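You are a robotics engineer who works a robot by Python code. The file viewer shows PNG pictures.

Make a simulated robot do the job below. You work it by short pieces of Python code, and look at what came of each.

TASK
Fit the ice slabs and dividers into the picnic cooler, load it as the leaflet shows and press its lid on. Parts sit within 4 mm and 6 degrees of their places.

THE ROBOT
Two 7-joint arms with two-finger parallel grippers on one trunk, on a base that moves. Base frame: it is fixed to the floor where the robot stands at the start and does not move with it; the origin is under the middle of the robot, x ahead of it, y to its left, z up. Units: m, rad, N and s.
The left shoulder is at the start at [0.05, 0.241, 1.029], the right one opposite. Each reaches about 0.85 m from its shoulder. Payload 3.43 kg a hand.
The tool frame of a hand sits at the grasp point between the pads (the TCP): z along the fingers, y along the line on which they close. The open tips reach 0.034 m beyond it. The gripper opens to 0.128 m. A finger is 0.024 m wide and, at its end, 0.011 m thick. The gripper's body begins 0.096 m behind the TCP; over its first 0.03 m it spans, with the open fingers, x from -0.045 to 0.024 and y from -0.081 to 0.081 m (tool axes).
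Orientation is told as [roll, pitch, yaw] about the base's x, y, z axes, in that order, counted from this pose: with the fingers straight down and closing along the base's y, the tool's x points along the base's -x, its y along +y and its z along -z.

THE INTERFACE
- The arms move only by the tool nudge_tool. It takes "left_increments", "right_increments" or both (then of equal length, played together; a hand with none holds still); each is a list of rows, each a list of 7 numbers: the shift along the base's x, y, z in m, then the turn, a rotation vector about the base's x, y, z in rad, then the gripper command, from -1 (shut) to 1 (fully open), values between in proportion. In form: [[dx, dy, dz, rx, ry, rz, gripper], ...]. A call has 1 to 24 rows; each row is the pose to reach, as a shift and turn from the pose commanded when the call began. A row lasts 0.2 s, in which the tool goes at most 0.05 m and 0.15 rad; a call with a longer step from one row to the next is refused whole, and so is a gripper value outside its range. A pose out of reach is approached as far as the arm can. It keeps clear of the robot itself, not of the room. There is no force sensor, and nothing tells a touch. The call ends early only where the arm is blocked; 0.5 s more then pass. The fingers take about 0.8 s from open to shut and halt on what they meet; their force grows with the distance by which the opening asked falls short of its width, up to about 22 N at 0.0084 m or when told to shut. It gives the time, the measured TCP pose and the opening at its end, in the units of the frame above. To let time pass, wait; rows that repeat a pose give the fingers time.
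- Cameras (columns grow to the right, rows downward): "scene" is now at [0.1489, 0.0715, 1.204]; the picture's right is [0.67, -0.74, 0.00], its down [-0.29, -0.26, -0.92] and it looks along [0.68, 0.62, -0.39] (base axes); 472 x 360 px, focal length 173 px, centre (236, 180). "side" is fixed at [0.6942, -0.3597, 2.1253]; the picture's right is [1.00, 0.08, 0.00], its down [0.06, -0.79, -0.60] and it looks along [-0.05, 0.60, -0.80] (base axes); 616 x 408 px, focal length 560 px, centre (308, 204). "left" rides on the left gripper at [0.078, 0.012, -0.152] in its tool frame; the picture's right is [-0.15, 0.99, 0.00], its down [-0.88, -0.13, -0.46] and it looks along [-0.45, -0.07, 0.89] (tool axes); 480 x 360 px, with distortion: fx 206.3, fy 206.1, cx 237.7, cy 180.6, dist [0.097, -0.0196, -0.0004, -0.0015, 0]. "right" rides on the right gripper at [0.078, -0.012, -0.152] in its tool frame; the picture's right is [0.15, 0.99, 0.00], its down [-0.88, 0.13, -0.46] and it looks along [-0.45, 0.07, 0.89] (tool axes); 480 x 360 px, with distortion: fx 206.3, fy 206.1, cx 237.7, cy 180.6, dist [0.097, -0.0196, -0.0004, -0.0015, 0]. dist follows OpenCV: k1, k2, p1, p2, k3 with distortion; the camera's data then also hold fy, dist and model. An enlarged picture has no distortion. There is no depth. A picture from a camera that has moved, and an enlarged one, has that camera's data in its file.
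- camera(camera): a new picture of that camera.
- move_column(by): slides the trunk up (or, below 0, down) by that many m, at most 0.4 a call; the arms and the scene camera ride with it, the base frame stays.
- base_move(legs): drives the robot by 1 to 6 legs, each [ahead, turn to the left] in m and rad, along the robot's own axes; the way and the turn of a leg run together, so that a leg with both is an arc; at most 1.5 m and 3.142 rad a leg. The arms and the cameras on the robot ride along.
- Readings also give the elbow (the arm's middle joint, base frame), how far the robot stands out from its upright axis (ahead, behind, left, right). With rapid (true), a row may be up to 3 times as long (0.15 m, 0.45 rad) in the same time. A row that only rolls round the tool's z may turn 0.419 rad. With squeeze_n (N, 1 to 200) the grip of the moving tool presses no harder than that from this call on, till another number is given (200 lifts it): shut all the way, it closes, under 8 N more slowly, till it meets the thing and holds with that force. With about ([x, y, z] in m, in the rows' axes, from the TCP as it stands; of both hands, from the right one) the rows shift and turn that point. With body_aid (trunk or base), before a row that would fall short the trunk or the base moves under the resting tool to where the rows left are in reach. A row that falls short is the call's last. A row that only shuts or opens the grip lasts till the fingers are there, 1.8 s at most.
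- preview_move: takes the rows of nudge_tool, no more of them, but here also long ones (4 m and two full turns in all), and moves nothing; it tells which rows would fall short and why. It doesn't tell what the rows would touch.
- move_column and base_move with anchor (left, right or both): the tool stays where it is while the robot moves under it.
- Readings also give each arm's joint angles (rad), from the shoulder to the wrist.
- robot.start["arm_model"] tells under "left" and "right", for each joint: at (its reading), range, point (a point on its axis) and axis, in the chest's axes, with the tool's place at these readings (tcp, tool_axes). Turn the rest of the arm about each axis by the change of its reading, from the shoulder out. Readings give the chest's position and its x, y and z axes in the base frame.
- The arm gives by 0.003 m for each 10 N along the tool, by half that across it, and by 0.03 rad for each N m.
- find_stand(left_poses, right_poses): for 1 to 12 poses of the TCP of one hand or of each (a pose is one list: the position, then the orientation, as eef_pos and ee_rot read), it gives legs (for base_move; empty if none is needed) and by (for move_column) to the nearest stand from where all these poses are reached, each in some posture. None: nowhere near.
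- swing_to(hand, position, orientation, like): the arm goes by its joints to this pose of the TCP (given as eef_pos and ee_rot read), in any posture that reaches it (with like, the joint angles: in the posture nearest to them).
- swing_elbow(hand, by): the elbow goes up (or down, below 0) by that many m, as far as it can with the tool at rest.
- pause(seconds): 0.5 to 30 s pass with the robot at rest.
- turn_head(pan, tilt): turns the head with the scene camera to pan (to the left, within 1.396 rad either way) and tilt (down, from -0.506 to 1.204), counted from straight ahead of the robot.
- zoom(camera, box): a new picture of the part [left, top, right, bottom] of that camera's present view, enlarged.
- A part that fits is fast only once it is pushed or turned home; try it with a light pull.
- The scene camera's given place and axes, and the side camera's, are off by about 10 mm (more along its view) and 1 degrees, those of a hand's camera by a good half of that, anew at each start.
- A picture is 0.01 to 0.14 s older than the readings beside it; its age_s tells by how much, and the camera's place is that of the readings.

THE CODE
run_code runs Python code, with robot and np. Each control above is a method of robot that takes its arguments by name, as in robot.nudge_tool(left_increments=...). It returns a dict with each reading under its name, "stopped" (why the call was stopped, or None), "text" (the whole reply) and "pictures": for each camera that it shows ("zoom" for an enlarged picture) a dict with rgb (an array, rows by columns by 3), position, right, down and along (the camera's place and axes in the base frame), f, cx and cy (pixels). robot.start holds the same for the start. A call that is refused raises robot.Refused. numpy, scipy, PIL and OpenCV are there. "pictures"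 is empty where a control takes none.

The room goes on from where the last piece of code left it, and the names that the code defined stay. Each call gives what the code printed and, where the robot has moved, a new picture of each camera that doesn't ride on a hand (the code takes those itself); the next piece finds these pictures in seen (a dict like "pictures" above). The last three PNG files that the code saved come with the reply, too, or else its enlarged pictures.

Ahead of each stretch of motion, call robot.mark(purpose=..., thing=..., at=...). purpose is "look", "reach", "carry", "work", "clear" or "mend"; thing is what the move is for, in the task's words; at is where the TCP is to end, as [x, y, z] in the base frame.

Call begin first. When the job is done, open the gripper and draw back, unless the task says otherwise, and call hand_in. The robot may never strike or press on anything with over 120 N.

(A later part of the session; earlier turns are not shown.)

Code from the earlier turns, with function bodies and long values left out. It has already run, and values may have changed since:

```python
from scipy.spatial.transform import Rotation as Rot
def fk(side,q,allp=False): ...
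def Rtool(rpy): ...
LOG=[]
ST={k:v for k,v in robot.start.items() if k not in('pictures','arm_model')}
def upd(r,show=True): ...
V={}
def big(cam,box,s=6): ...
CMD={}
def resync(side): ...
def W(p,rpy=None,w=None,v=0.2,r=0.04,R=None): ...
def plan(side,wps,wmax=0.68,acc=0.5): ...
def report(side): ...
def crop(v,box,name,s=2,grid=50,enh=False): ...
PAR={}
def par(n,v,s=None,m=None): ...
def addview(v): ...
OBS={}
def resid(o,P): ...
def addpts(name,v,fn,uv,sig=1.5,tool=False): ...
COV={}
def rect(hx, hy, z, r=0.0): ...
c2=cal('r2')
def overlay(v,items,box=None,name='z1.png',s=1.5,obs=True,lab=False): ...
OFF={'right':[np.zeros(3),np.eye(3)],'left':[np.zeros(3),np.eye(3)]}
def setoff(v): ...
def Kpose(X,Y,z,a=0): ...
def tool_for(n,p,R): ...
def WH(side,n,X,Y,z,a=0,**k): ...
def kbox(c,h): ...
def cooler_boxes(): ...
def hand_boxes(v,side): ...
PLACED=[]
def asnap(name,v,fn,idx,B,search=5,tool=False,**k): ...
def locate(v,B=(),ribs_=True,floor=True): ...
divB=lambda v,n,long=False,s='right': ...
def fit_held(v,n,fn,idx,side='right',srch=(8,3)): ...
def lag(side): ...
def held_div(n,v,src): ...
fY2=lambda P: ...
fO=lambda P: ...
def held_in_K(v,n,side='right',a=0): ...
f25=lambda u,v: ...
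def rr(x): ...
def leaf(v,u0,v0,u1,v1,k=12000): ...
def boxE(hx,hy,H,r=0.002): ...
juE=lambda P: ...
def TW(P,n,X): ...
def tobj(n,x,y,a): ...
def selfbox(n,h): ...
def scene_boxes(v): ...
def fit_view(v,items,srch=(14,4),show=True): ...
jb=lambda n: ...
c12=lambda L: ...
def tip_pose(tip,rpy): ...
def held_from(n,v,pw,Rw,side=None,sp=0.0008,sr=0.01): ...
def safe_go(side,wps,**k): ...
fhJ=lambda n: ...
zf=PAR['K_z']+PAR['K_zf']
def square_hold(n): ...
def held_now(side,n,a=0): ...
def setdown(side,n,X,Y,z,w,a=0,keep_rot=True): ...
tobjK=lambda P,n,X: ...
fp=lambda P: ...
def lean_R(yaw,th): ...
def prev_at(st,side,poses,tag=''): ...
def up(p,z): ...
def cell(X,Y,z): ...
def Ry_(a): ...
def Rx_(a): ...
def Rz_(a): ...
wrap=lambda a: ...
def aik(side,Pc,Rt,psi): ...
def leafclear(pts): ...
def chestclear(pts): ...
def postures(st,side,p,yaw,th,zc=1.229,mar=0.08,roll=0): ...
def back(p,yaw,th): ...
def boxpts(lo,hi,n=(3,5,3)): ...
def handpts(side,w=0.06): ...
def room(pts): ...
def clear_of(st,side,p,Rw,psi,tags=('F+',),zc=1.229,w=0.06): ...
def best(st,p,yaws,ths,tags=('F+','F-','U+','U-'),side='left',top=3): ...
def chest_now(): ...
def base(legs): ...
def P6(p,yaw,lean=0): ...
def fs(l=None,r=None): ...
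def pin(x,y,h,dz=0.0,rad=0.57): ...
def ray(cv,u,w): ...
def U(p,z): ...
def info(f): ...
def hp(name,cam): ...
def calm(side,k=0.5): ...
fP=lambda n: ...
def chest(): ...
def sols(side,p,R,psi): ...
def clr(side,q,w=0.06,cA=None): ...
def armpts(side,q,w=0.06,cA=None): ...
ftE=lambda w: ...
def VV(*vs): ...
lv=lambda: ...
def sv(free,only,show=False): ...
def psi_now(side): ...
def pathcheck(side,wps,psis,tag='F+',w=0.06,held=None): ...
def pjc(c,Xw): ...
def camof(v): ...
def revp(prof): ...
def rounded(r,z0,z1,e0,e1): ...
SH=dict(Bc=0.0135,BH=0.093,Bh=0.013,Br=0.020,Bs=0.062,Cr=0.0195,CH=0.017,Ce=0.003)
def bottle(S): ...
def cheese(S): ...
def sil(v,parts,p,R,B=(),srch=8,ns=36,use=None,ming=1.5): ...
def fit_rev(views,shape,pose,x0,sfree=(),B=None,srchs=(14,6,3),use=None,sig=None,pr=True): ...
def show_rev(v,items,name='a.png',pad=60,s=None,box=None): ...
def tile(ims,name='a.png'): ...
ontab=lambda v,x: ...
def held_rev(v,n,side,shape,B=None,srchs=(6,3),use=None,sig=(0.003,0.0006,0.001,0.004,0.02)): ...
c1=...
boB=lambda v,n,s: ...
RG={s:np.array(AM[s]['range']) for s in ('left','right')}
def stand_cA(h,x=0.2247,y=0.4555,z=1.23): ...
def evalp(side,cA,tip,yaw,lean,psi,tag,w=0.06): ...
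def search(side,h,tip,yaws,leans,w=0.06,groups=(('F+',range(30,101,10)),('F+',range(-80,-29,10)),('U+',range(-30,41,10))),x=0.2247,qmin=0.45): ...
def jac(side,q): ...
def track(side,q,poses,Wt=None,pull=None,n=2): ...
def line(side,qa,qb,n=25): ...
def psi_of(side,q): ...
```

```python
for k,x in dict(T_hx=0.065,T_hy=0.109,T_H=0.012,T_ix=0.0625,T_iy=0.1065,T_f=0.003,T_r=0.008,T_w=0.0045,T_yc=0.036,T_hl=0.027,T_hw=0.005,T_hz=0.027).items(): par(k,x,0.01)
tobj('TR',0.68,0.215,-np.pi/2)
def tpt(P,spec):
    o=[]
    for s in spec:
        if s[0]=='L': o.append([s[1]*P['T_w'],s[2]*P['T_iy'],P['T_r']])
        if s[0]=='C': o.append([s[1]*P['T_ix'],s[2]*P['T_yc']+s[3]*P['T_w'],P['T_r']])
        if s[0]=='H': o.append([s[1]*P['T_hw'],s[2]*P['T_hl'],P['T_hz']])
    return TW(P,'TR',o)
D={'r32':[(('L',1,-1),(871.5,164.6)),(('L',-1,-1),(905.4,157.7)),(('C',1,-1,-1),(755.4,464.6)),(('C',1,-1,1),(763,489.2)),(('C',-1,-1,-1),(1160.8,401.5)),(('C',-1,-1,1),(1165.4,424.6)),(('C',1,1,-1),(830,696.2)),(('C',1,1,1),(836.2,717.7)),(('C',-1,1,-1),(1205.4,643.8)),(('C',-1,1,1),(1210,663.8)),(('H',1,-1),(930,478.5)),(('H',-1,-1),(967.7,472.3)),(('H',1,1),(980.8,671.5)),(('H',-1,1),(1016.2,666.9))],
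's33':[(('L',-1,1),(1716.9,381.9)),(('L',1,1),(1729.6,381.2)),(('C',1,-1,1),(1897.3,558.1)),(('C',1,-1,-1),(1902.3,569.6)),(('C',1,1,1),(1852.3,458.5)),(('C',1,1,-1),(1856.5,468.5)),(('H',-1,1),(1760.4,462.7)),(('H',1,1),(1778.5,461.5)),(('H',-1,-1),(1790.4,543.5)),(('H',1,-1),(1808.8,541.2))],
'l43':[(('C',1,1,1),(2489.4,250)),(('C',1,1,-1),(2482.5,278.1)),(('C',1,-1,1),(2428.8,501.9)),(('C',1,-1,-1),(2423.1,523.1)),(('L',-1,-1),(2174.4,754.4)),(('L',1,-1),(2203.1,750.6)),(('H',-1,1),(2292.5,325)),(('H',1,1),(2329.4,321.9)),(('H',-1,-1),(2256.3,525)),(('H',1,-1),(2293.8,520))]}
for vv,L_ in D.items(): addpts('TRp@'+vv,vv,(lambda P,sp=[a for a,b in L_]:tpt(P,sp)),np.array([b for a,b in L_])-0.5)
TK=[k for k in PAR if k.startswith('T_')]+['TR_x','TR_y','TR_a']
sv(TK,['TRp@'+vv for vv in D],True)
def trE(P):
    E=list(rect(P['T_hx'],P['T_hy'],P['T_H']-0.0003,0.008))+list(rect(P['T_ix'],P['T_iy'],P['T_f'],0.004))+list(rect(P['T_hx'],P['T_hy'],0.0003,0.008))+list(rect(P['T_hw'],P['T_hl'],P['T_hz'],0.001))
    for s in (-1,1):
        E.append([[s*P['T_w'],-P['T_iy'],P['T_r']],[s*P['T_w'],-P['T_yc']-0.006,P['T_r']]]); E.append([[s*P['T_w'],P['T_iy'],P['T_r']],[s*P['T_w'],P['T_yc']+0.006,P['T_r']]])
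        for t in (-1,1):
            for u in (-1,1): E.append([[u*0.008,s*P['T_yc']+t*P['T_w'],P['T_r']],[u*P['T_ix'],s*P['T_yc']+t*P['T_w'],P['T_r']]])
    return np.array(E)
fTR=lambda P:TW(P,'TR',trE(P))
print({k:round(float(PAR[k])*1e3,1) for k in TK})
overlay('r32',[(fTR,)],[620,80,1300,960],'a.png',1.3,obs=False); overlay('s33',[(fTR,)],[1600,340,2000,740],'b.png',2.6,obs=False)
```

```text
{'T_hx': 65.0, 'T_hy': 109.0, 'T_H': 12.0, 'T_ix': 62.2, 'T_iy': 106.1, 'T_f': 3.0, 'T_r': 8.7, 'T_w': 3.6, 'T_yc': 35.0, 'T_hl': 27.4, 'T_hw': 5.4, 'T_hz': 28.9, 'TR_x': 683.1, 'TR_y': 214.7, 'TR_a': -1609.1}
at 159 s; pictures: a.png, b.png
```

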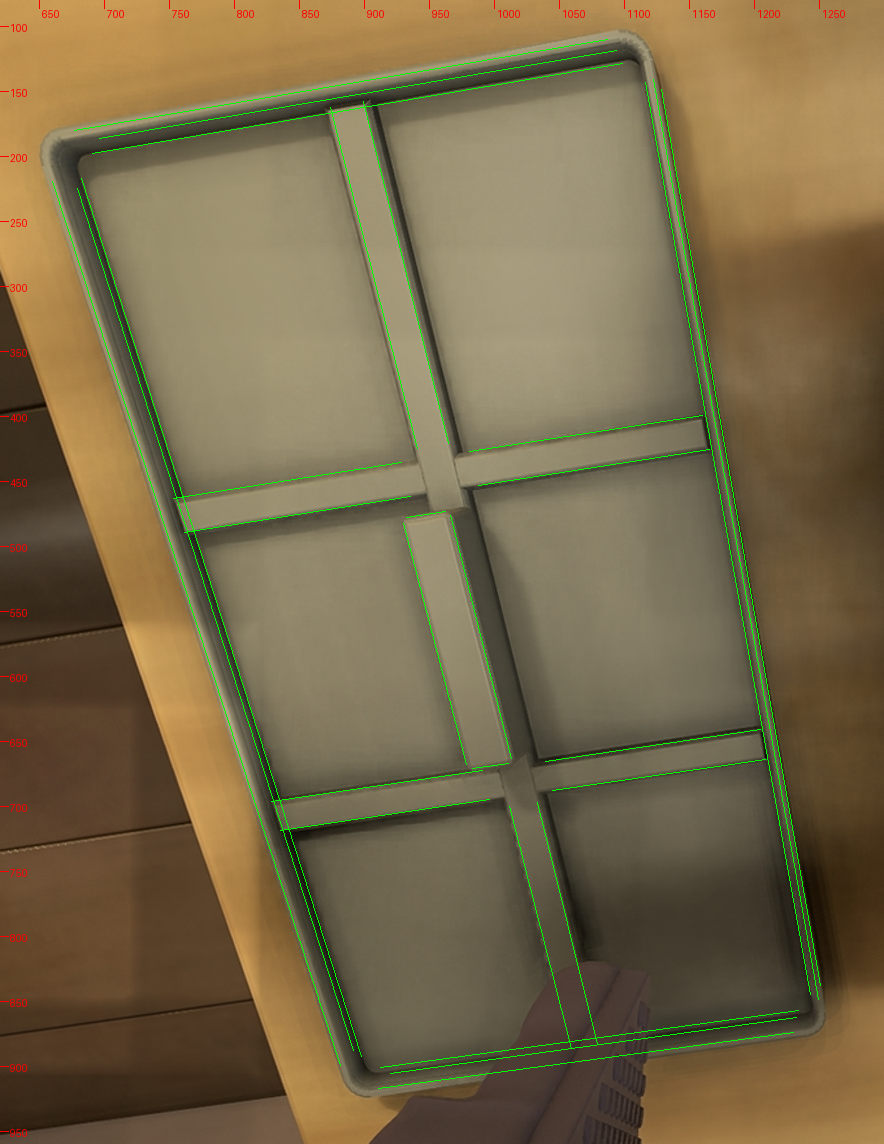

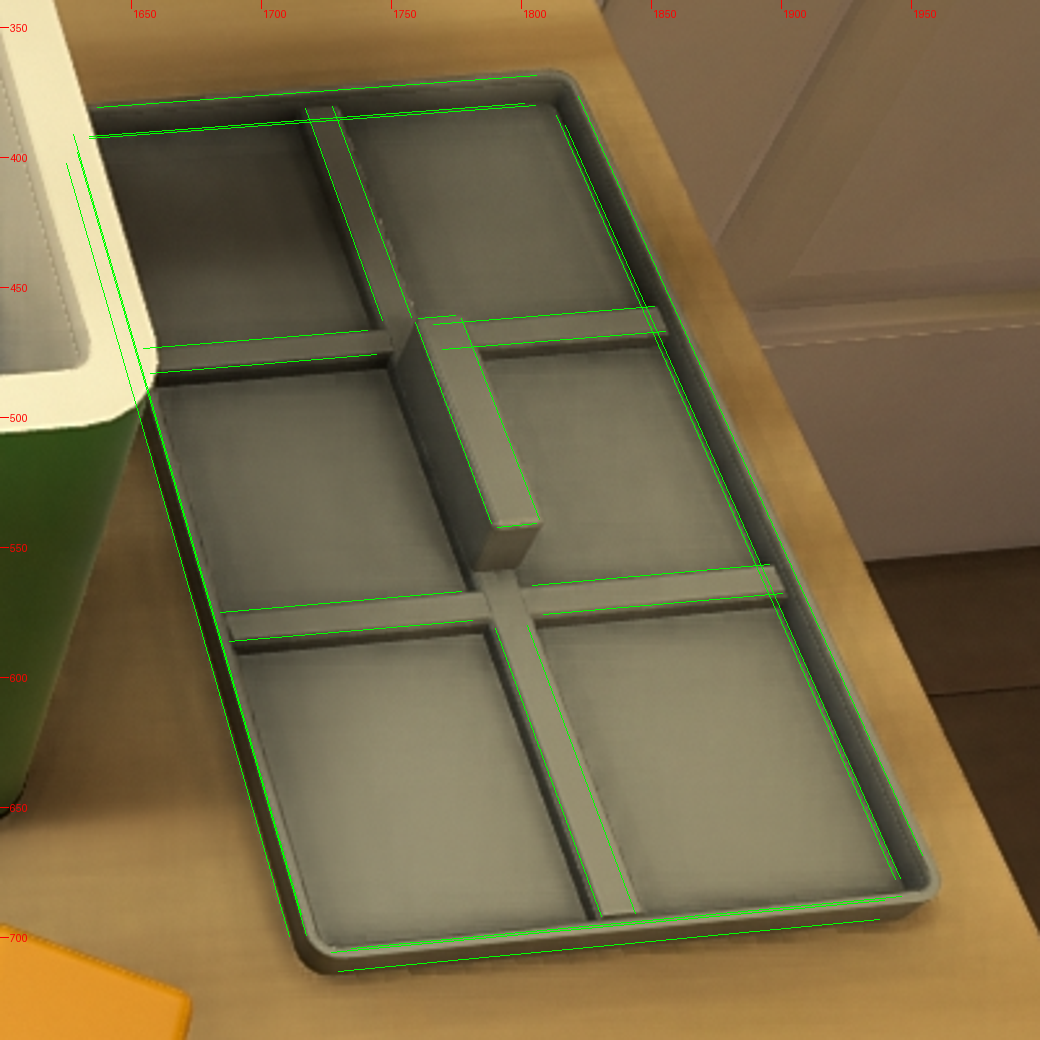

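```python
PAR['T_H']=0.0135;PAR['T_hy']=0.1095
names=['TRp@'+vv for vv in D]
for it,srch in enumerate((5,3)):
    nm=[]
    for vv,idx in {'r32':[1,2,3,8,5,6,7,13,12]+list(range(16,28)),'s33':[1,3,8,10,5,7],'l43':[1,2,5,6],'r36':[1,3,5,7,8],'r37':[8]}.items():
        I=asnap('TRe@'+vv,vv,fTR,idx,scene_boxes(vv) if vv[0]!='s' else cooler_boxes(),srch)
        if 'TRe@'+vv in OBS: nm.append('TRe@'+vv)
    sv(TK,names+nm)
for k in nm: print(k,OBS[k].get('idx'),np.round(resid(OBS[k],PAR),1).tolist())
print({k:(round(float(PAR[k])*1e3,1),round(float(COV[k])*1e3,1)) for k in TK})
print({k:round(float(PAR[k])*1e3,1) for k in PAR if k.startswith('K_')})
overlay('r32',[(fTR,)],[620,80,1300,960],'a.png',1.3,obs=False)
```

```text
TRe@r32 [ 1  2  3  8  5  6  7 13 12 16 17 18 19 20 21 23 24 25 26 27] [1.0, -0.1, 0.4, -0.7, 0.4, 0.1, 2.1, 0.5, -0.2, -1.0, 0.3, -0.7, -0.3, -0.5, 0.4, 0.0, 0.9, -0.0, -0.6, -0.8, 1.7, 1.6, 1.5, 1.7, -1.3, -2.0, -1.1, -0.9, 0.9, 0.4, -2.5, -2.5, 2.2, 2.0, 1.4, 1.3, 0.0, -0.9, -0.1, -0.2]
TRe@s33 [ 1  3  8 10  5  7] [-1.7, -1.8, 2.9, 2.9, 0.5, 0.2, 0.4, 0.0, 0.8, 0.2, 0.5, 0.5]
TRe@l43 [1 2 5 6] [1.4, 1.4, 0.5, 0.5, -0.6, -1.2, 0.2, -0.1]
TRe@r36 [1 3 5 7 8] [-2.6, -2.7, 0.3, -1.2, 1.7, 0.6, -0.7, -1.1, 0.9, -0.1]
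TRe@r37 [8] [-1.1, -1.4]
{'T_hx': (65.0, 0.2), 'T_hy': (109.7, 0.2), 'T_H': (13.2, 0.4), 'T_ix': (62.3, 0.2), 'T_iy': (106.4, 0.2), 'T_f': (3.8, 0.4), 'T_r': (8.5, 0.4), 'T_w': (3.4, 0.1), 'T_yc': (34.9, 0.1), 'T_hl': (27.4, 0.1), 'T_hw': (5.4, 0.1), 'T_hz': (29.0, 0.4), 'TR_x': (683.1, 0.1), 'TR_y': (214.7, 0.1), 'TR_a': (-1608.5, 0.7)}
{'K_x': 700.4, 'K_y': 449.6, 'K_a': -36.6, 'K_z': 799.0, 'K_H': 156.8, 'K_ax': 80.0, 'K_ay': 125.0, 'K_bx': 66.9, 'K_by': 111.9, 'K_zf': 14.4, 'K_yt': 89.5, 'K_wt': 3.0, 'K_dt': 7.9, 'K_ht': 116.7, 'K_yc': 29.5, 'K_g': 2.6, 'K_ws': 4.0, 'K_ds': 5.9, 'K_hs': 83.2}
at 159 s; pictures: a.png
```

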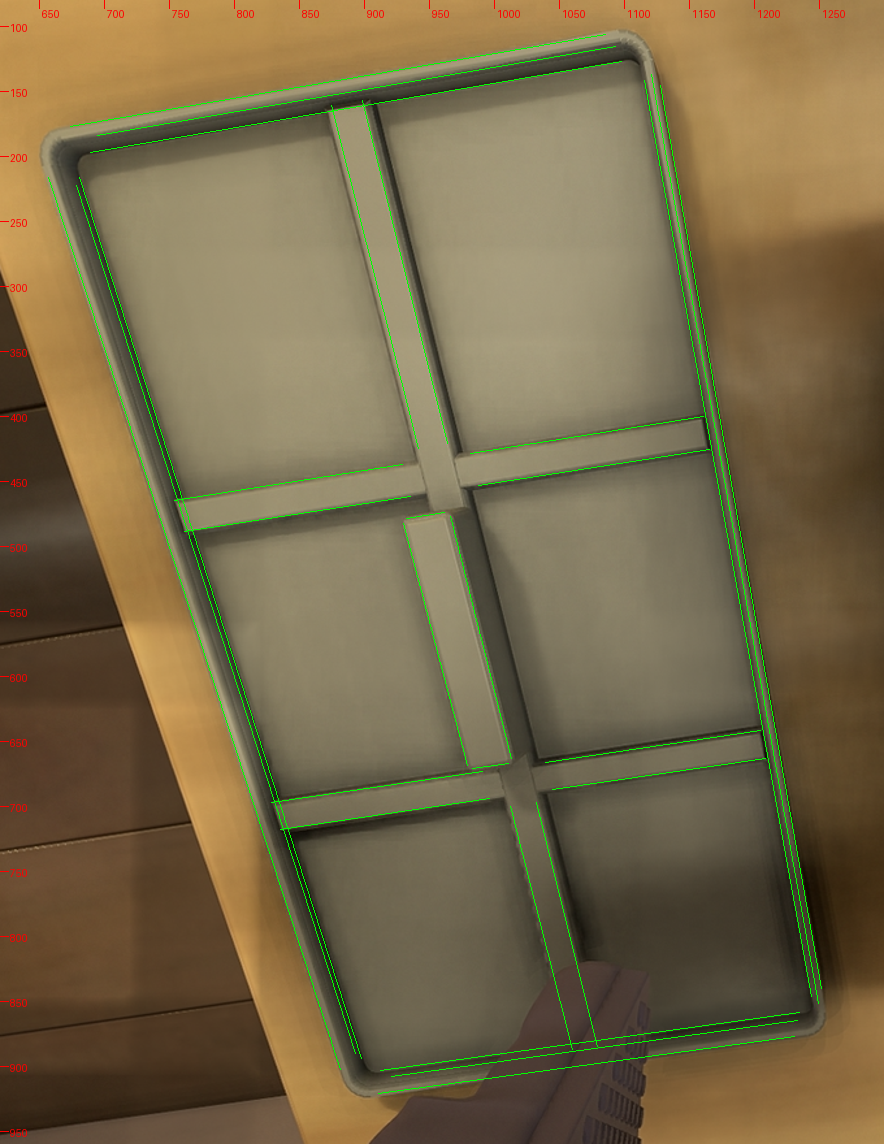

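```python
p=CMD['right'][0].copy()
robot.mark(purpose='clear',thing='bottle',at=[0.60,0.18,1.08])
safe_go('right',[W([p[0],p[1],1.045],w=0.038,v=0.15,r=0.035),W([0.60,0.18,1.08],[0,0,-0.3],w=0.07,v=0.24)])
X,Y=-0.0325,0.0
pt=tool_for('hB2',*Kpose(X,Y,zf,np.pi))[0]
robot.mark(purpose='carry',thing='bottle',at=[float(t) for t in pt])
OFF['left']=[np.array([-0.0005,0,0.0005]),np.eye(3)]
p=CMD['left'][0].copy()
wp=[W([p[0],p[1]-0.005,1.02],v=0.2,r=0.05),W([0.55,0.66,1.095],[0,0,3.1],v=0.24,r=0.10),WH('left','hB2',X,Y,0.970,a=np.pi,v=0.2)]
pathcheck('left',wp,[80,95],held=('hB2',revp([(0.02,0),(0.02,0.06)])[::10]))
print([np.round(r[0],3).tolist() for r in plan('left',wp)])
safe_go('left',wp)
v=hp('l52','left')
locate(v,[boB(v,'hB2','left')]); setoff(v)
pR=held_rev(v,'hB2','left',bottle); held_in_K(v,'hB2','left',np.pi)
inK_=lambda v,x:(Kpose(x[0],x[1],zf)[0],np.eye(3))
pb1=fit_rev([v],bottle,inK_,[0.0325,-0.0595],use=[0],B=lambda v:scene_boxes(v))
show_rev(v,[(bottle(SH),*pR),(bottle(SH),*inK_(v,pb1))],box=[600,100,2200,1300],s=0.6)
```

```text
right t 161.5 cmd [0.6  0.18 1.08] [ 0.   0.  -0.3] | err mm [-0.5 -0.9  0.7] fk [ 0.8 -1.   1.9] mrad [-1.   0.3 -0. ] | w 0.0695 
   q [1.838, 1.581, -1.492, 2.314, -1.335, 1.824, -1.81] elbow [0.4349, -0.0571, 1.2373] chest [0.2256, 0.4548, 1.2319]
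psi 80 {'arm_leaf': 0.196, 'arm_wall': 0.045, 'hand_leaf': 0.111, 'hand_wall': 0.142} joint margin 0.22
psi 95 {'arm_leaf': 0.196, 'arm_wall': 0.046, 'hand_leaf': 0.111, 'hand_wall': 0.142} joint margin 0.21
held: leaf 0.064 wall 0.205
rows 16
[[0.495, 0.886, 0.921], [0.495, 0.885, 0.949], [0.496, 0.882, 0.988], [0.5, 0.862, 1.021], [0.51, 0.822, 1.04], [0.521, 0.779, 1.055], [0.532, 0.736, 1.069], [0.545, 0.693, 1.08], [0.56, 0.653, 1.087], [0.576, 0.618, 1.09], [0.593, 0.584, 1.091], [0.612, 0.55, 1.089], [0.631, 0.517, 1.087], [0.65, 0.483, 1.085], [0.664, 0.459, 1.084], [0.669, 0.451, 1.083]]
left t 165.3 cmd [0.6685 0.4506 1.0833] [-0.002  0.001  3.102] | err mm [-0.  -0.3  2.3] fk [ 0.1 -0.4  1.7] mrad [ 0. -0. -5.] | w 0.028 
   q [1.772, -0.187, -1.525, 1.161, -1.396, 1.658, 1.047] elbow [0.5123, 0.7077, 1.2901] chest [0.2242, 0.4556, 1.2309]
cooler edges [0, 1, 2, 3, 5, 12, 13, 14, 15, 16, 22, 23, 24, 25, 26, 28, 29, 30, 31, 33, 34, 35] rms 0.82
true-cmd mm [ 0.8 -0.7  0.5] mrad [-0.5  1.4 -3.1]
fit [  0.5   0.6 112.2   5.    1.1] n [46] median px 0.16
hB2 in cooler mm [-30.6  -1.3 971.5] mrad [-5.5  0.3 -3.1]
fit [ 33. -59.] n [36] median px 0.46
at 165 s; pictures: scene, side, a.png
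```

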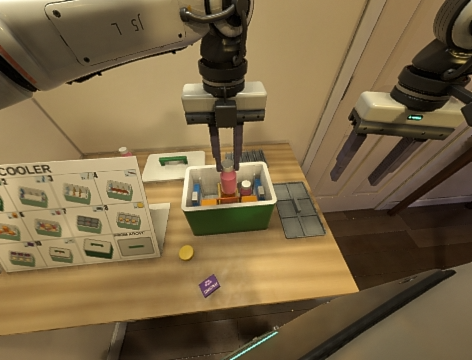

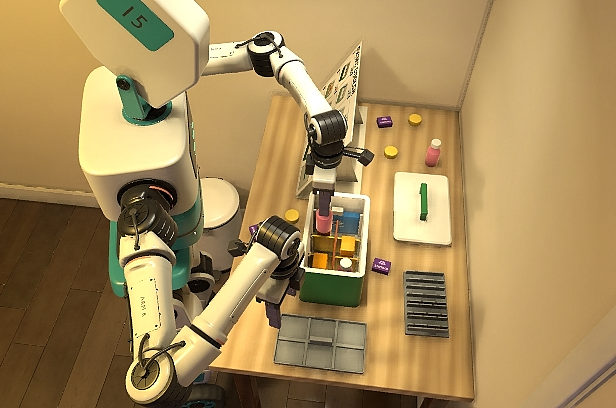

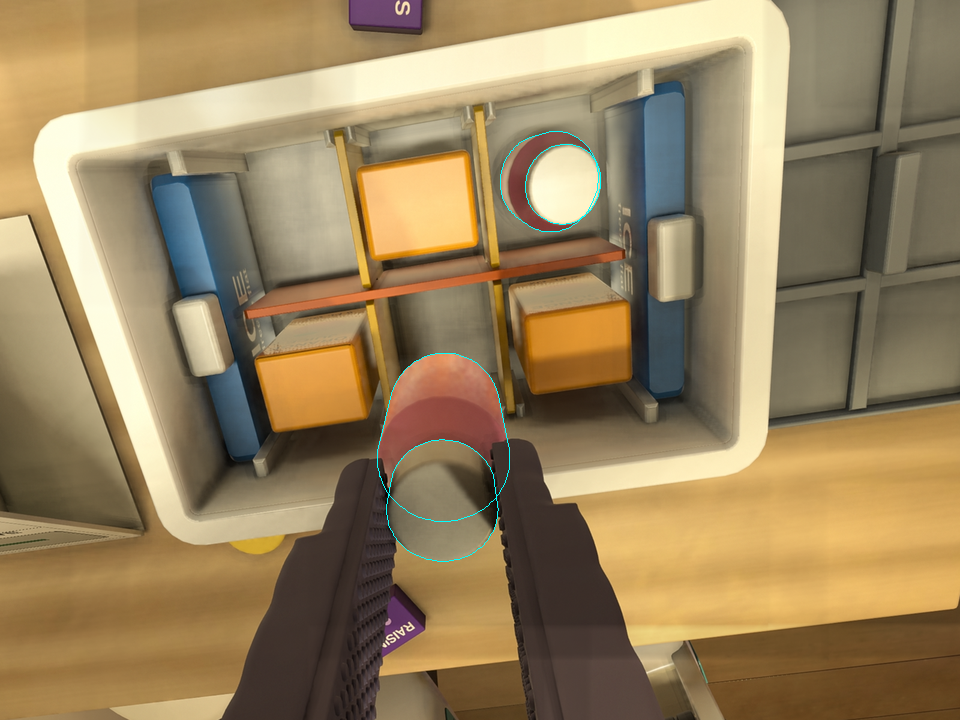

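```python
PAR['hB2_z']=0.1133
calm('left')
safe_go('left',[WH('left','hB2',X,Y,0.93,a=np.pi,v=0.12),WH('left','hB2',X,Y,zf+0.002,a=np.pi,v=0.12)])
v=hp('l53','left')
locate(v,[boB(v,'hB2','left')]); setoff(v)
pR=held_rev(v,'hB2','left',bottle,B=lambda v:scene_boxes(v)+[f() for f in PLACED],sig=(0.003,0.0006,0.0002,0.004,0.02)); held_in_K(v,'hB2','left',np.pi)
show_rev(v,[(bottle(SH),*pR)],pad=400)
```

```text
left t 167.3 cmd [0.6666 0.4512 0.9292] [-0.008  0.001  3.105] | err mm [-0.5  0.2  0.9] fk [-0.4 -0.4  0.1] mrad [ 0.4 -0.7  0.9] | w 0.028 
   q [1.52, -0.187, -1.731, 1.197, -1.567, 1.417, 1.082] elbow [0.5186, 0.7061, 1.2122] chest [0.2242, 0.4557, 1.231]
cooler edges [1, 2, 5, 12, 13, 22, 23, 24, 25, 26, 28, 29, 30, 31, 33, 34, 35] rms 0.85
true-cmd mm [ 0.5 -0.3 -0.9] mrad [-0.4  0.6  1. ]
fit [  0.6   0.6 112.2   4.    1.8] n [42] median px 0.07
hB2 in cooler mm [-32.7   0.2 816.1] mrad [ 1.1 -1.5  4.1]
at 167 s; pictures: scene, side, a.png
```

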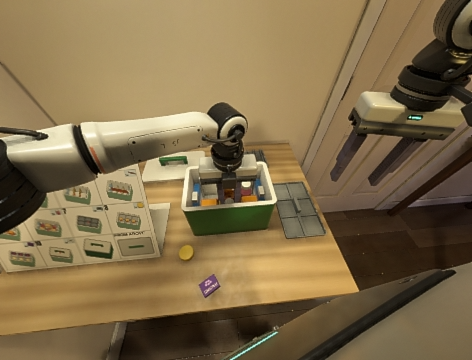

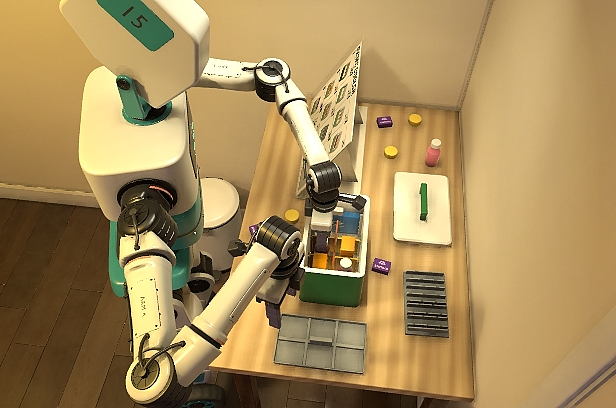

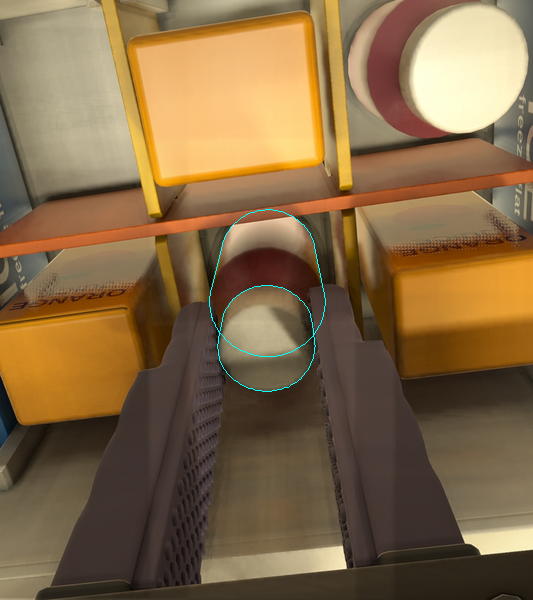

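```python
setdown('left','hB2',X,Y,zf+0.0001,0.037,a=np.pi)
held_now('left','hB2',np.pi)
PLACED.append(lambda: kbox([-0.0325,0,zf-PAR['K_z']+0.047],[0.017,0.017,0.047]))
p=CMD['left'][0].copy()
robot.mark(purpose='clear',thing='bottle',at=[0.70,0.48,1.06])
safe_go('left',[W([p[0],p[1],1.03],w=0.037,v=0.15,r=0.03),W([0.70,0.48,1.06],[0,0,3.15],w=0.05,v=0.15)])
v=hp('l54','left'); locate(v)
pb2=fit_rev([v],bottle,inK_,[-0.0325,0],use=[0],B=lambda v:scene_boxes(v))
pb1=fit_rev([v],bottle,inK_,[0.0325,-0.0595],use=[0],B=lambda v:scene_boxes(v))
show_rev(v,[(bottle(SH),*inK_(v,pb2)),(bottle(SH),*inK_(v,pb1))],box=[500,0,2500,1400],s=0.5)
```

```text
left t 168.2 cmd [0.6667 0.451  0.9264] [-0.008  0.001  3.105] | err mm [ 1.2 -0.8  0.6] fk [0.4 0.4 1.6] mrad [ 0.4 -0.7  0.9] | w 0.0369 
   q [1.518, -0.187, -1.733, 1.194, -1.569, 1.415, 1.082] elbow [0.518, 0.7028, 1.209] chest [0.2242, 0.4556, 1.231]
by readings mm [-32.    0.2 815.2] mrad [ 2.1 -2.8  4. ]
left t 170.6 cmd [0.7  0.48 1.06] [ 0.     0.    -3.133] | err mm [-1.3 -0.8  0.3] fk [-1.5 -0.9  0.8] mrad [ 0.  -6.  -2.8] | w 0.05 
   q [1.728, -0.152, -1.569, 1.096, -1.428, 1.621, 0.988] elbow [0.5134, 0.7143, 1.2791] chest [0.2241, 0.4557, 1.231]
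cooler edges [0, 1, 2, 3, 12, 13, 18, 19, 20, 21, 25, 26, 29, 30, 31, 33, 34] rms 1.1
fit [-33.1   0.3] n [28] median px 0.37
fit [ 33.  -58.9] n [36] median px 0.49
at 171 s; pictures: scene, side, a.png
```

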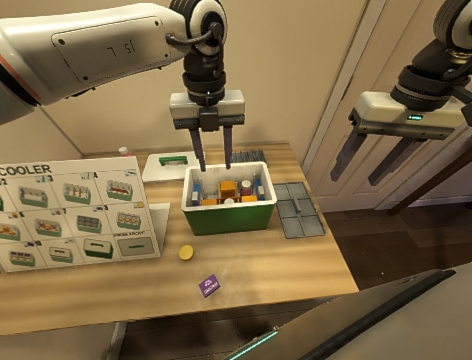

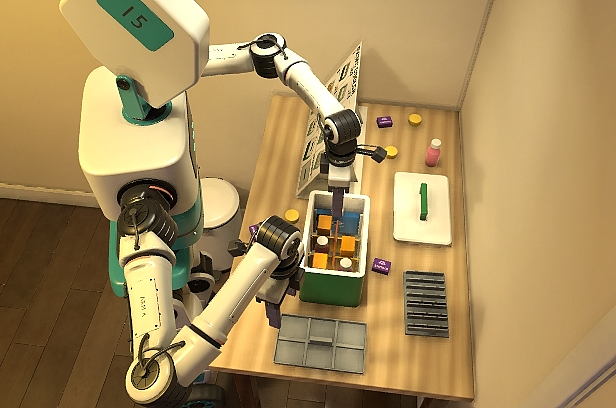

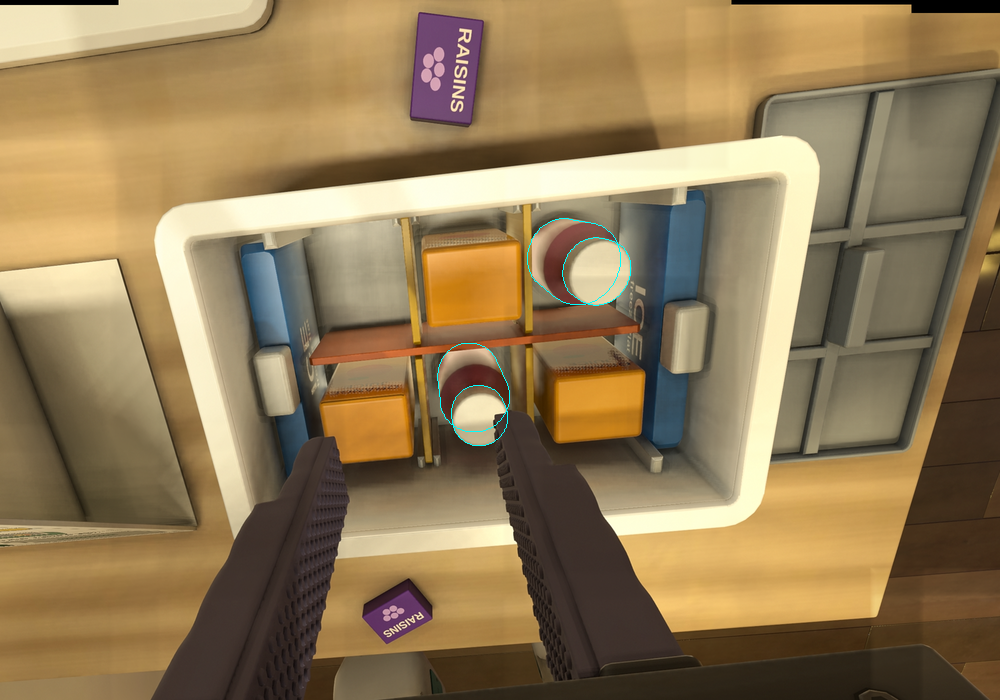

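```python
x0,y0,h0=ST['chest position'][0],ST['chest position'][1],ST['robot x, y, heading'][2]
for dh in (-90,-60,-30,15,30): print(round(np.degrees(h0)+dh,1), fs(**pin(x0,y0,h0+np.radians(dh))))
def TP_(tip,yaw,lean=0):
    R=Rtool([0,np.radians(lean),np.radians(yaw)]); return np.array(tip,float)-0.034*R[:,2],R
def interp(a,b,step=0.02):
    rv_=Rot.from_matrix(b[1]@a[1].T).as_rotvec(); n=max(2,int(max(np.linalg.norm(b[0]-a[0])/step,np.linalg.norm(rv_)/0.08))+1)
    return [(a[0]+t*(b[0]-a[0]),Rot.from_rotvec(t*rv_).as_matrix()@a[1]) for t in np.linspace(0,1,n+1)[1:]]
def simpath(side,q,cA,poses,name='',w=0.06,pr=True):
    c,A=cA; qs=track(side,q,[(A.T@(p-c),A.T@R) for p,R in poses]); cs=[clr(side,x,w,cA) for x in qs]; rg=RG[side]; Qs=np.array(qs)
    mg=np.minimum(Qs-rg[:,0],rg[:,1]-Qs).min(0)
    if pr: print('%-10s'%name,'arm leaf %.3f wall %.3f hand leaf %.3f wall %.3f'%tuple(min(c_[k] for c_ in cs) for k in ('arm_leaf','arm_wall','hand_leaf','hand_wall')),'margin %.2f (q%d)'%(mg.min(),mg.argmin()+1),'q',qs[-1].round(2).tolist(),'elb',cs[-1]['elb'].tolist())
    return qs[-1]
def simto(side,q,cA,wps,name='',w=0.06,pr=True):
    c,A=cA; p,R=fk(side,np.array(q))[:2]; cur=(A@p+c,A@R); poses=[]
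    for t in wps: poses+=interp(cur,t); cur=t
    return simpath(side,q,cA,poses,name,w,pr)
def simturn(side,q,ha,hb):
    c,A=stand_cA(ha); p,R=fk(side,np.array(q))[:2]; pw,Rw=A@p+c,A@R
    ps=[]
    for h in np.linspace(ha,hb,30):
        c,A=stand_cA(h); ps.append((A.T@(pw-c),A.T@Rw))
    return track(side,q,ps)[-1]
def setpsi(side,q,psi):
    p,R=fk(side,np.array(q))[:2]; s=min(aik(side,p,R,np.radians(psi)),key=lambda s:np.abs(s[1][:6]-q[:6]).sum())[1].copy()
    s[6]+=2*np.pi*np.round((q[6]-s[6])/2/np.pi); return s
kz=lambda X,Y,z:Kpose(X,Y,z)[0]
def chain(h,psi=None):
    cA=stand_cA(h); q=simturn('left',np.array(ST['left_joint angles']),15.4,h); print('after turn',q.round(2),psi_of('left',q),clr('left',q,0.06,cA))
    if psi: q=setpsi('left',q,psi); print(q.round(2))
    S=lambda q,n,*w:simto('left',q,cA,list(w),n)
    q=S(q,'B3',TP_([0.93,0.70,1.02],195,12),TP_([0.975,0.84,0.96],200,15),TP_([0.982,0.844,0.882],200,15))
    q=S(q,'BL',TP_([0.975,0.84,1.0],200,15),TP_([0.85,0.6,1.06],190,15),TP_(kz(.0325,.0595,1.05),178,15),TP_(kz(.0325,.0595,0.895),178,15))
    q=S(q,'tray',TP_(kz(.0325,.0595,1.0),178,10),TP_([0.683,0.215,1.0],178),TP_([0.683,0.215,0.812],178))
    q=S(q,'tray in',TP_([0.683,0.215,1.0],178),TP_(kz(0,0,1.0),268),TP_(kz(0,0,0.93),268))
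    q=S(q,'C1',TP_(kz(0,0,1.0),268),TP_([0.571,0.59,1.0],178,-5),TP_([0.571,0.59,0.808],178,-5))
    q=S(q,'C1 in',TP_([0.571,0.59,1.0],178,-5),TP_(kz(-.033,.072,1.0),178,-5),TP_(kz(-.033,.072,0.93),178,-5))
    q=S(q,'C3',TP_(kz(-.033,.072,1.0),178),TP_([0.85,0.62,1.0],160,-8),TP_([0.8555,0.865,0.97],135,-15),TP_([0.8555,0.865,0.81],135,-15))
    q=S(q,'C3 in',TP_([0.8555,0.865,0.97],135,-15),TP_([0.85,0.62,1.0],160,-15),TP_(kz(-.033,0,1.0),178,-15),TP_(kz(-.033,0,0.93),178,-15))
    q=S(q,'C2',TP_(kz(-.033,0,1.0),178,-15),TP_([0.88,0.62,1.0],130,-20),TP_([0.92,0.96,0.92],70,-28),TP_([0.9356,1.02,0.814],70,-28))
    q=S(q,'C2 in',TP_([0.92,0.96,0.92],70,-28),TP_([0.88,0.62,1.0],130,-28),TP_(kz(-.033,-.072,1.0),178,-28),TP_(kz(-.033,-.072,0.934),178,-28))
    q=S(q,'R3',TP_(kz(-.033,-.072,1.0),178,-28),TP_([0.87,0.62,1.0],130,-20),TP_([0.85,0.97,0.92],103,-15),TP_([0.8357,1.0013,0.812],103,-15))
    q=S(q,'R3 in',TP_([0.85,0.97,0.92],103,-15),TP_([0.87,0.62,1.0],130,-15),TP_(kz(.033,0,1.0),178,-15),TP_(kz(.033,0,0.932),178,-15))
    q=S(q,'R2',TP_(kz(.033,0,1.0),178,-15),TP_([0.8306,0.4475,1.0],167,-10),TP_([0.8306,0.4475,0.812],167,-10))
    q=S(q,'R2 in',TP_([0.8306,0.4475,1.0],167,-10),TP_(kz(.033,-.072,1.0),88,-10),TP_(kz(.033,-.072,0.932),88,-10))
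    q=S(q,'R1',TP_(kz(.033,-.072,1.0),88,-10),TP_([0.52,0.50,1.0],117,-20),TP_([0.478,0.527,0.812],117,-20))
    q=S(q,'R1 in',TP_([0.52,0.50,1.0],117,-20),TP_(kz(.033,.072,1.0),88,-20),TP_(kz(.033,.072,0.932),88,-20))
    q=S(q,'lid',TP_(kz(.033,.072,1.0),88,-10),TP_([0.9455,0.654,0.98],88),TP_([0.9455,0.654,0.835],88))
    q=S(q,'lid on',TP_([0.9455,0.654,1.03],88),TP_(kz(0,0,1.03),88),TP_(kz(0,0,0.98),88))
chain(-35); chain(-35,50)
```

```text
-74.6 legs: None
by: None
-44.6 legs: None
by: None
-14.6 (np.float64(0.225), np.float64(0.457), np.float64(-14.6), [[0.0, -0.524]], 0.0)
30.4 (np.float64(0.225), np.float64(0.457), np.float64(30.4), [[0.0, 0.262]], 0.0)
45.4 legs: None
by: None
after turn [ 1.8   1.18 -1.6   2.11 -1.41  1.68  1.56] 91.0 {'tcp': array([0.699, 0.479, 1.06 ]), 'elb': array([0.674, 0.776, 1.26 ]), 'arm_leaf': 0.14, 'arm_wall': 0.264, 'hand_leaf': 0.139, 'hand_wall': 0.26, 'low': 1.06}
B3         arm leaf 0.085 wall 0.108 hand leaf 0.073 wall 0.031 margin 0.30 (q6) q [1.51, 1.44, -1.84, 0.99, -1.53, 1.07, 0.54] elb [0.627, 0.841, 1.221]
BL         arm leaf 0.095 wall 0.109 hand leaf 0.073 wall 0.033 margin 0.21 (q4) q [1.54, 1.29, -1.82, 2.27, -2.03, 1.37, 1.63] elb [0.658, 0.804, 1.221]
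tray       arm leaf 0.108 wall 0.232 hand leaf 0.073 wall 0.258 margin 0.24 (q4) q [1.38, 0.26, -1.76, 1.26, -1.68, 1.29, 1.61] elb [0.683, 0.503, 1.169]
tray in    arm leaf 0.113 wall 0.290 hand leaf 0.118 wall 0.260 margin -0.13 (q7) q [1.63, 1.08, -1.75, 2.07, -1.6, 1.45, 3.14] elb [0.689, 0.748, 1.237]
C1         arm leaf 0.086 wall 0.155 hand leaf 0.033 wall 0.283 margin -0.13 (q7) q [1.36, 1.51, -2.09, 2.44, -2.08, 1.14, 1.61] elb [0.609, 0.857, 1.212]
C1 in      arm leaf 0.094 wall 0.155 hand leaf 0.037 wall 0.271 margin -0.11 (q4) q [1.63, 1.34, -1.75, 2.21, -1.55, 1.48, 1.44] elb [0.648, 0.817, 1.231]
C3         arm leaf 0.046 wall 0.119 hand leaf 0.062 wall 0.087 margin 0.19 (q6) q [1.37, 1.38, -1.95, 0.96, -1.41, 1.29, -0.6] elb [0.637, 0.828, 1.207]
C3 in      arm leaf 0.057 wall 0.101 hand leaf 0.062 wall 0.064 margin 0.15 (q6) q [1.6, 1.07, -1.73, 1.94, -1.35, 1.47, 1.42] elb [0.691, 0.743, 1.231]
C2         arm leaf 0.031 wall 0.076 hand leaf 0.075 wall 0.065 margin 0.09 (q6) q [1.29, 1.35, -2.13, 0.68, -1.45, 0.83, -1.81] elb [0.639, 0.824, 1.196]
C2 in      arm leaf 0.039 wall 0.053 hand leaf 0.075 wall 0.049 margin 0.00 (q6) q [1.54, 0.79, -1.7, 1.55, -1.12, 1.54, 1.29] elb [0.712, 0.661, 1.22]
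R3         arm leaf 0.027 wall 0.086 hand leaf 0.025 wall 0.065 margin 0.07 (q6) q [1.49, 1.57, -2.19, 0.91, -1.39, 1.07, -1.38] elb [0.596, 0.869, 1.217]
R3 in      arm leaf 0.037 wall 0.101 hand leaf 0.031 wall 0.071 margin 0.16 (q6) q [1.61, 1.0, -1.75, 1.67, -1.31, 1.52, 1.22] elb [0.698, 0.724, 1.234]
R2         arm leaf 0.058 wall 0.135 hand leaf 0.135 wall 0.090 margin 0.30 (q6) q [1.39, 0.79, -1.78, 1.17, -1.43, 1.33, 0.74] elb [0.709, 0.663, 1.184]
R2 in      arm leaf 0.066 wall 0.135 hand leaf 0.168 wall 0.090 margin 0.27 (q6) q [1.62, 0.68, -1.74, 1.67, -1.55, 1.61, -0.02] elb [0.715, 0.627, 1.239]
R1         arm leaf 0.041 wall 0.278 hand leaf 0.138 wall 0.250 margin 0.07 (q4) q [1.34, 0.76, -2.06, 2.36, -1.83, 1.39, 1.17] elb [0.706, 0.658, 1.167]
R1 in      arm leaf 0.052 wall 0.278 hand leaf 0.132 wall 0.250 margin 0.07 (q4) q [1.64, 0.99, -1.8, 1.91, -1.62, 1.74, -0.08] elb [0.699, 0.722, 1.238]
lid        arm leaf 0.073 wall 0.073 hand leaf 0.082 wall 0.045 margin 0.24 (q6) q [1.39, 1.12, -1.76, 0.98, -1.44, 1.24, -1.15] elb [0.681, 0.761, 1.2]
lid on     arm leaf 0.083 wall 0.073 hand leaf 0.111 wall 0.045 margin 0.29 (q6) q [1.73, 1.09, -1.69, 2.07, -1.5, 1.56, -0.01] elb [0.687, 0.75, 1.253]
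after turn [ 1.8   1.18 -1.6   2.11 -1.41  1.68  1.56] 91.0 {'tcp': array([0.699, 0.479, 1.06 ]), 'elb': array([0.674, 0.776, 1.26 ]), 'arm_leaf': 0.14, 'arm_wall': 0.264, 'hand_leaf': 0.139, 'hand_wall': 0.26, 'low': 1.06}
[ 2.71  0.79 -2.77  2.11 -1.02  1.09  1.34]
B3         arm leaf 0.110 wall 0.108 hand leaf 0.073 wall 0.031 margin -0.63 (q3) q [2.21, 1.28, -2.92, 0.99, -1.11, 0.86, 0.48] elb [0.644, 0.818, 1.27]
BL         arm leaf 0.121 wall 0.109 hand leaf 0.073 wall 0.033 margin -0.77 (q3) q [2.4, 0.83, -2.91, 2.27, -1.88, 0.8, 1.89] elb [0.663, 0.717, 1.374]
tray       arm leaf 0.143 wall 0.280 hand leaf 0.073 wall 0.258 margin -0.36 (q3) q [1.76, 0.03, -2.45, 1.26, -0.99, 0.85, 1.49] elb [0.655, 0.446, 1.272]
tray in    arm leaf 0.201 wall 0.311 hand leaf 0.118 wall 0.260 margin -0.41 (q3) q [2.48, 0.39, -2.98, 2.07, -0.82, 0.58, 2.77] elb [0.628, 0.609, 1.444]
C1         arm leaf 0.086 wall 0.194 hand leaf 0.034 wall 0.283 margin -0.90 (q3) q [2.15, 1.33, -2.95, 2.44, -2.07, 0.95, 1.73] elb [0.638, 0.827, 1.256]
C1 in      arm leaf 0.094 wall 0.172 hand leaf 0.037 wall 0.272 margin -0.90 (q3) q [2.57, 0.92, -2.93, 2.21, -1.24, 0.92, 1.33] elb [0.642, 0.756, 1.38]
C3         arm leaf 0.067 wall 0.119 hand leaf 0.062 wall 0.087 margin -0.59 (q3) q [1.87, 1.23, -2.82, 0.96, -1.01, 1.1, -0.68] elb [0.66, 0.8, 1.244]
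C3 in      arm leaf 0.078 wall 0.101 hand leaf 0.062 wall 0.064 margin -0.55 (q3) q [2.31, 0.7, -2.72, 1.94, -0.85, 0.95, 1.14] elb [0.672, 0.674, 1.379]
C2         arm leaf -0.006 wall 0.076 hand leaf 0.075 wall 0.065 margin -1.02 (q3) q [3.43, 1.9, -3.48, 0.68, -2.22, 1.1, -1.9] elb [0.61, 0.836, 1.134]
C2 in      arm leaf 0.007 wall 0.053 hand leaf 0.075 wall 0.049 margin -0.97 (q3) q [2.04, 0.55, -2.52, 1.55, -0.56, 1.19, 0.97] elb [0.695, 0.606, 1.338]
R3         arm leaf -0.009 wall 0.086 hand leaf 0.025 wall 0.065 margin -0.35 (q3) q [2.86, 1.94, -2.75, 0.91, -2.17, 1.45, -1.46] elb [0.562, 0.87, 1.123]
R3 in      arm leaf 0.004 wall 0.101 hand leaf 0.031 wall 0.071 margin -0.50 (q3) q [2.21, 0.7, -2.67, 1.67, -0.8, 1.08, 0.97] elb [0.683, 0.665, 1.36]
R2         arm leaf 0.143 wall 0.135 hand leaf 0.135 wall 0.090 margin -0.10 (q3) q [1.76, 0.59, -2.57, 1.17, -0.82, 1.01, 0.57] elb [0.712, 0.607, 1.264]
R2 in      arm leaf 0.152 wall 0.135 hand leaf 0.168 wall 0.090 margin -0.03 (q3) q [2.07, 0.47, -2.41, 1.67, -1.13, 1.17, -0.12] elb [0.686, 0.583, 1.353]
R1         arm leaf 0.228 wall 0.278 hand leaf 0.138 wall 0.250 margin -0.16 (q3) q [1.94, 0.15, -2.73, 2.36, -1.59, 0.57, 1.3] elb [0.667, 0.488, 1.324]
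R1 in      arm leaf 0.201 wall 0.278 hand leaf 0.132 wall 0.250 margin -0.14 (q3) q [2.23, 0.69, -2.63, 1.91, -1.26, 1.24, -0.15] elb [0.68, 0.662, 1.367]
lid        arm leaf 0.107 wall 0.073 hand leaf 0.082 wall 0.045 margin -0.13 (q3) q [1.79, 1.0, -2.54, 0.98, -0.96, 1.02, -1.24] elb [0.695, 0.731, 1.252]
lid on     arm leaf 0.118 wall 0.073 hand leaf 0.111 wall 0.045 margin -0.08 (q3) q [2.42, 0.83, -2.56, 2.07, -1.2, 1.09, -0.12] elb [0.659, 0.716, 1.383]
at 171 s; pictures: scene, side
```

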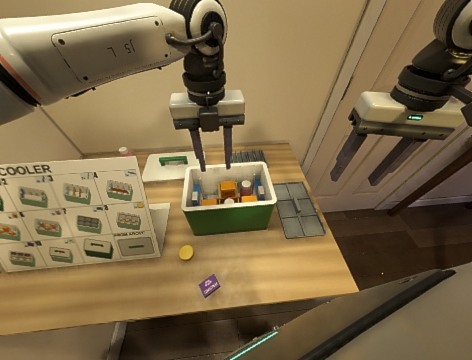

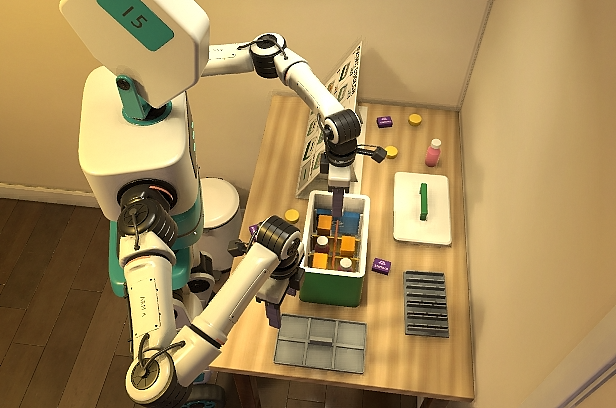

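```python
robot.mark(purpose='reach',thing='bottle',at=[0.973,0.841,0.914])
r=robot.base_move(legs=[[0,float(np.radians(-35)-h0)]],anchor='left'); upd(r); print(r['stopped']); print(r['text'])
if r['stopped'] is None:
    r=robot.turn_head(pan=0.80,tilt=0.80); upd(r)
resync('right'); report('left')
```

```text
clock: 178.5
left_eef_pos: [0.6998, 0.48, 1.0605]
left_ee_rot: [0.002, -0.002, -3.128]
left_width: 0.05
left_joint angles: [1.775, 1.18, -1.581, 2.107, -1.41, 1.682, 1.557]
left_elbow: [0.6725, 0.7772, 1.2585]
right_eef_pos: [0.2532, -0.0092, 1.0814]
right_ee_rot: [0.001, 0.001, -1.177]
right_width: 0.0695
right_joint angles: [1.817, 1.581, -1.48, 2.313, -1.339, 1.817, -1.813]
right_elbow: [-0.0354, -0.0367, 1.2356]
trunk travel left (down, up): [-0.404, -0.003]
robot x, y, heading: [0.2253, 0.4568, -0.611]
stands out: [0.469, 0.28, 0.582, 0.614]
chest position: [0.2251, 0.4555, 1.2311]
chest axes: [[0.8202, -0.5721, 0.0], [0.5721, 0.8202, 0.0001], [0.0, -0.0001, 1.0]]
head pan, tilt: [-0.401, 0.852]
None
clock: 178.5
left_eef_pos: [0.6998, 0.48, 1.0605]
left_ee_rot: [0.002, -0.002, -3.128]
left_width: 0.05
left_joint angles: [1.775, 1.18, -1.581, 2.107, -1.41, 1.682, 1.557]
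left_elbow: [0.6725, 0.7772, 1.2585]
right_eef_pos: [0.2532, -0.0092, 1.0814]
right_ee_rot: [0.001, 0.001, -1.177]
right_width: 0.0695
right_joint angles: [1.817, 1.581, -1.48, 2.313, -1.339, 1.817, -1.813]
right_elbow: [-0.0354, -0.0367, 1.2356]
trunk travel left (down, up): [-0.404, -0.003]
robot x, y, heading: [0.2253, 0.4568, -0.611]
stands out: [0.469, 0.28, 0.582, 0.614]
chest position: [0.2251, 0.4555, 1.2311]
chest axes: [[0.8202, -0.5721, 0.0], [0.5721, 0.8202, 0.0001], [0.0, -0.0001, 1.0]]
head pan, tilt: [-0.401, 0.852]
clock: 180.3
left_eef_pos: [0.6998, 0.4799, 1.0606]
left_ee_rot: [0.002, -0.002, -3.128]
left_width: 0.05
left_joint angles: [1.775, 1.18, -1.581, 2.107, -1.41, 1.682, 1.557]
left_elbow: [0.6725, 0.7772, 1.2585]
right_eef_pos: [0.253, -0.0092, 1.0815]
right_ee_rot: [0.001, 0.001, -1.179]
right_width: 0.0695
right_joint angles: [1.817, 1.581, -1.48, 2.313, -1.339, 1.817, -1.813]
right_elbow: [-0.0368, -0.0347, 1.2393]
trunk travel left (down, up): [-0.404, -0.003]
robot x, y, heading: [0.2253, 0.4568, -0.611]
stands out: [0.469, 0.28, 0.582, 0.614]
chest position: [0.2251, 0.4555, 1.2311]
chest axes: [[0.8202, -0.5721, 0.0], [0.5721, 0.8202, 0.0], [0.0, 0.0, 1.0]]
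head pan, tilt: [0.799, 0.798]
left t 180.3 cmd [0.7  0.48 1.06] [ 0.     0.    -3.133] | err mm [-0.2 -0.1  0.6] fk [ 0.4 -0.5 -0.4] mrad [-2.   2.   5.2] | w 0.05 
   q [1.775, 1.18, -1.581, 2.107, -1.41, 1.682, 1.557] elbow [0.6725, 0.7772, 1.2585] chest [0.2251, 0.4555, 1.2311]
at 180 s; pictures: scene, side
```

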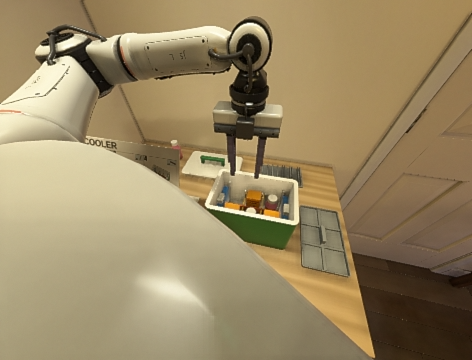

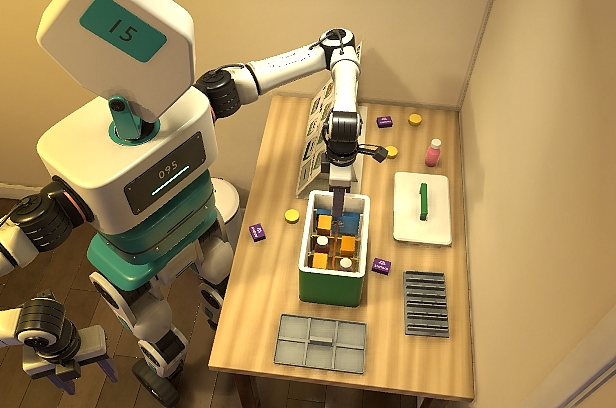

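```python
V['d55']=big('side',[240,90,480,390]); addview('d55'); locate('d55')
b3=fit_rev(['d55'],bottle,ontab,[0.982,0.844])
fit_rev(['l39'],bottle,ontab,b3,use=[1])
fit_rev(['s33'],bottle,ontab,b3,use=[0])
fit_rev(['r36'],bottle,ontab,b3,use=[1],B=lambda v:hand_boxes(v,'right'))
# colour-based edges for the cheeses
def chroma(v):
    k=v+'c'
    if k not in V:
        a=V[v]['rgb'].astype(np.float32)+3; a=a/a.sum(2,keepdims=True)*500; V[k]={'rgb':a}
    return V[k]['rgb']
_sil=sil
def sil(v,parts,p,R,B=(),srch=8,ns=36,use=None,ming=1.5):
    if len(parts)==1:
        keep=V[v]['rgb']; ch=chroma(v); V[v]['rgb']=ch
        try: return _sil(v,parts,p,R,B,srch,ns,use,ming)
        finally: V[v]['rgb']=keep
    return _sil(v,parts,p,R,B,srch,ns,use,ming)
hb=lambda v:(hand_boxes(v,V[v]['cam']) if v[0] in 'rl' else [])
c1=fit_rev(['r48','r50','s33','l39','d55'],cheese,ontab,[0.571,0.590],('Cr','CH','Ce'),B=hb,srchs=(8,4,3))
c3=fit_rev(['d55','r36'],cheese,ontab,[0.8555,0.865],B=hb); c2=fit_rev(['d55','r36'],cheese,ontab,[0.9356,1.020],B=hb)
tile([show_rev('d55',[(bottle(SH),*ontab(v,b3)),(cheese(SH),*ontab(v,c2)),(cheese(SH),*ontab(v,c3))],None,pad=60,s=1.5),show_rev('s33',[(cheese(SH),*ontab(v,c1))],None,pad=20,s=3),show_rev('r48',[(cheese(SH),*ontab(v,c1))],None,pad=20,s=1.8)])
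```

```text
Traceback (most recent call last):
  File "code120", line 2, in <module>
    V['d55']=big('side',[240,90,480,390]); addview('d55'); locate('d55')
                                                           ~~~~~~^^^^^^^
  File "code26", line 48, in locate
    if I: solve(free=fr,only=lambda n:n.endswith('@'+v),show=False)
          ~~~~~^^^^^^^^^^^^^^^^^^^^^^^^^^^^^^^^^^^^^^^^^^^^^^^^^^^^
  File "code19", line 51, in solve
    obs,deps=zip(*[(o,[k for k in d if k in ix]) for o,d in zip(obs,deps) if any(k in ix for k in d)])
    ^^^^^^^^
ValueError: not enough values to unpack (expected 2, got 0)
at 180 s; pictures: 2152_zoom.png, 2153_zoom.png, 2154_zoom.png
```

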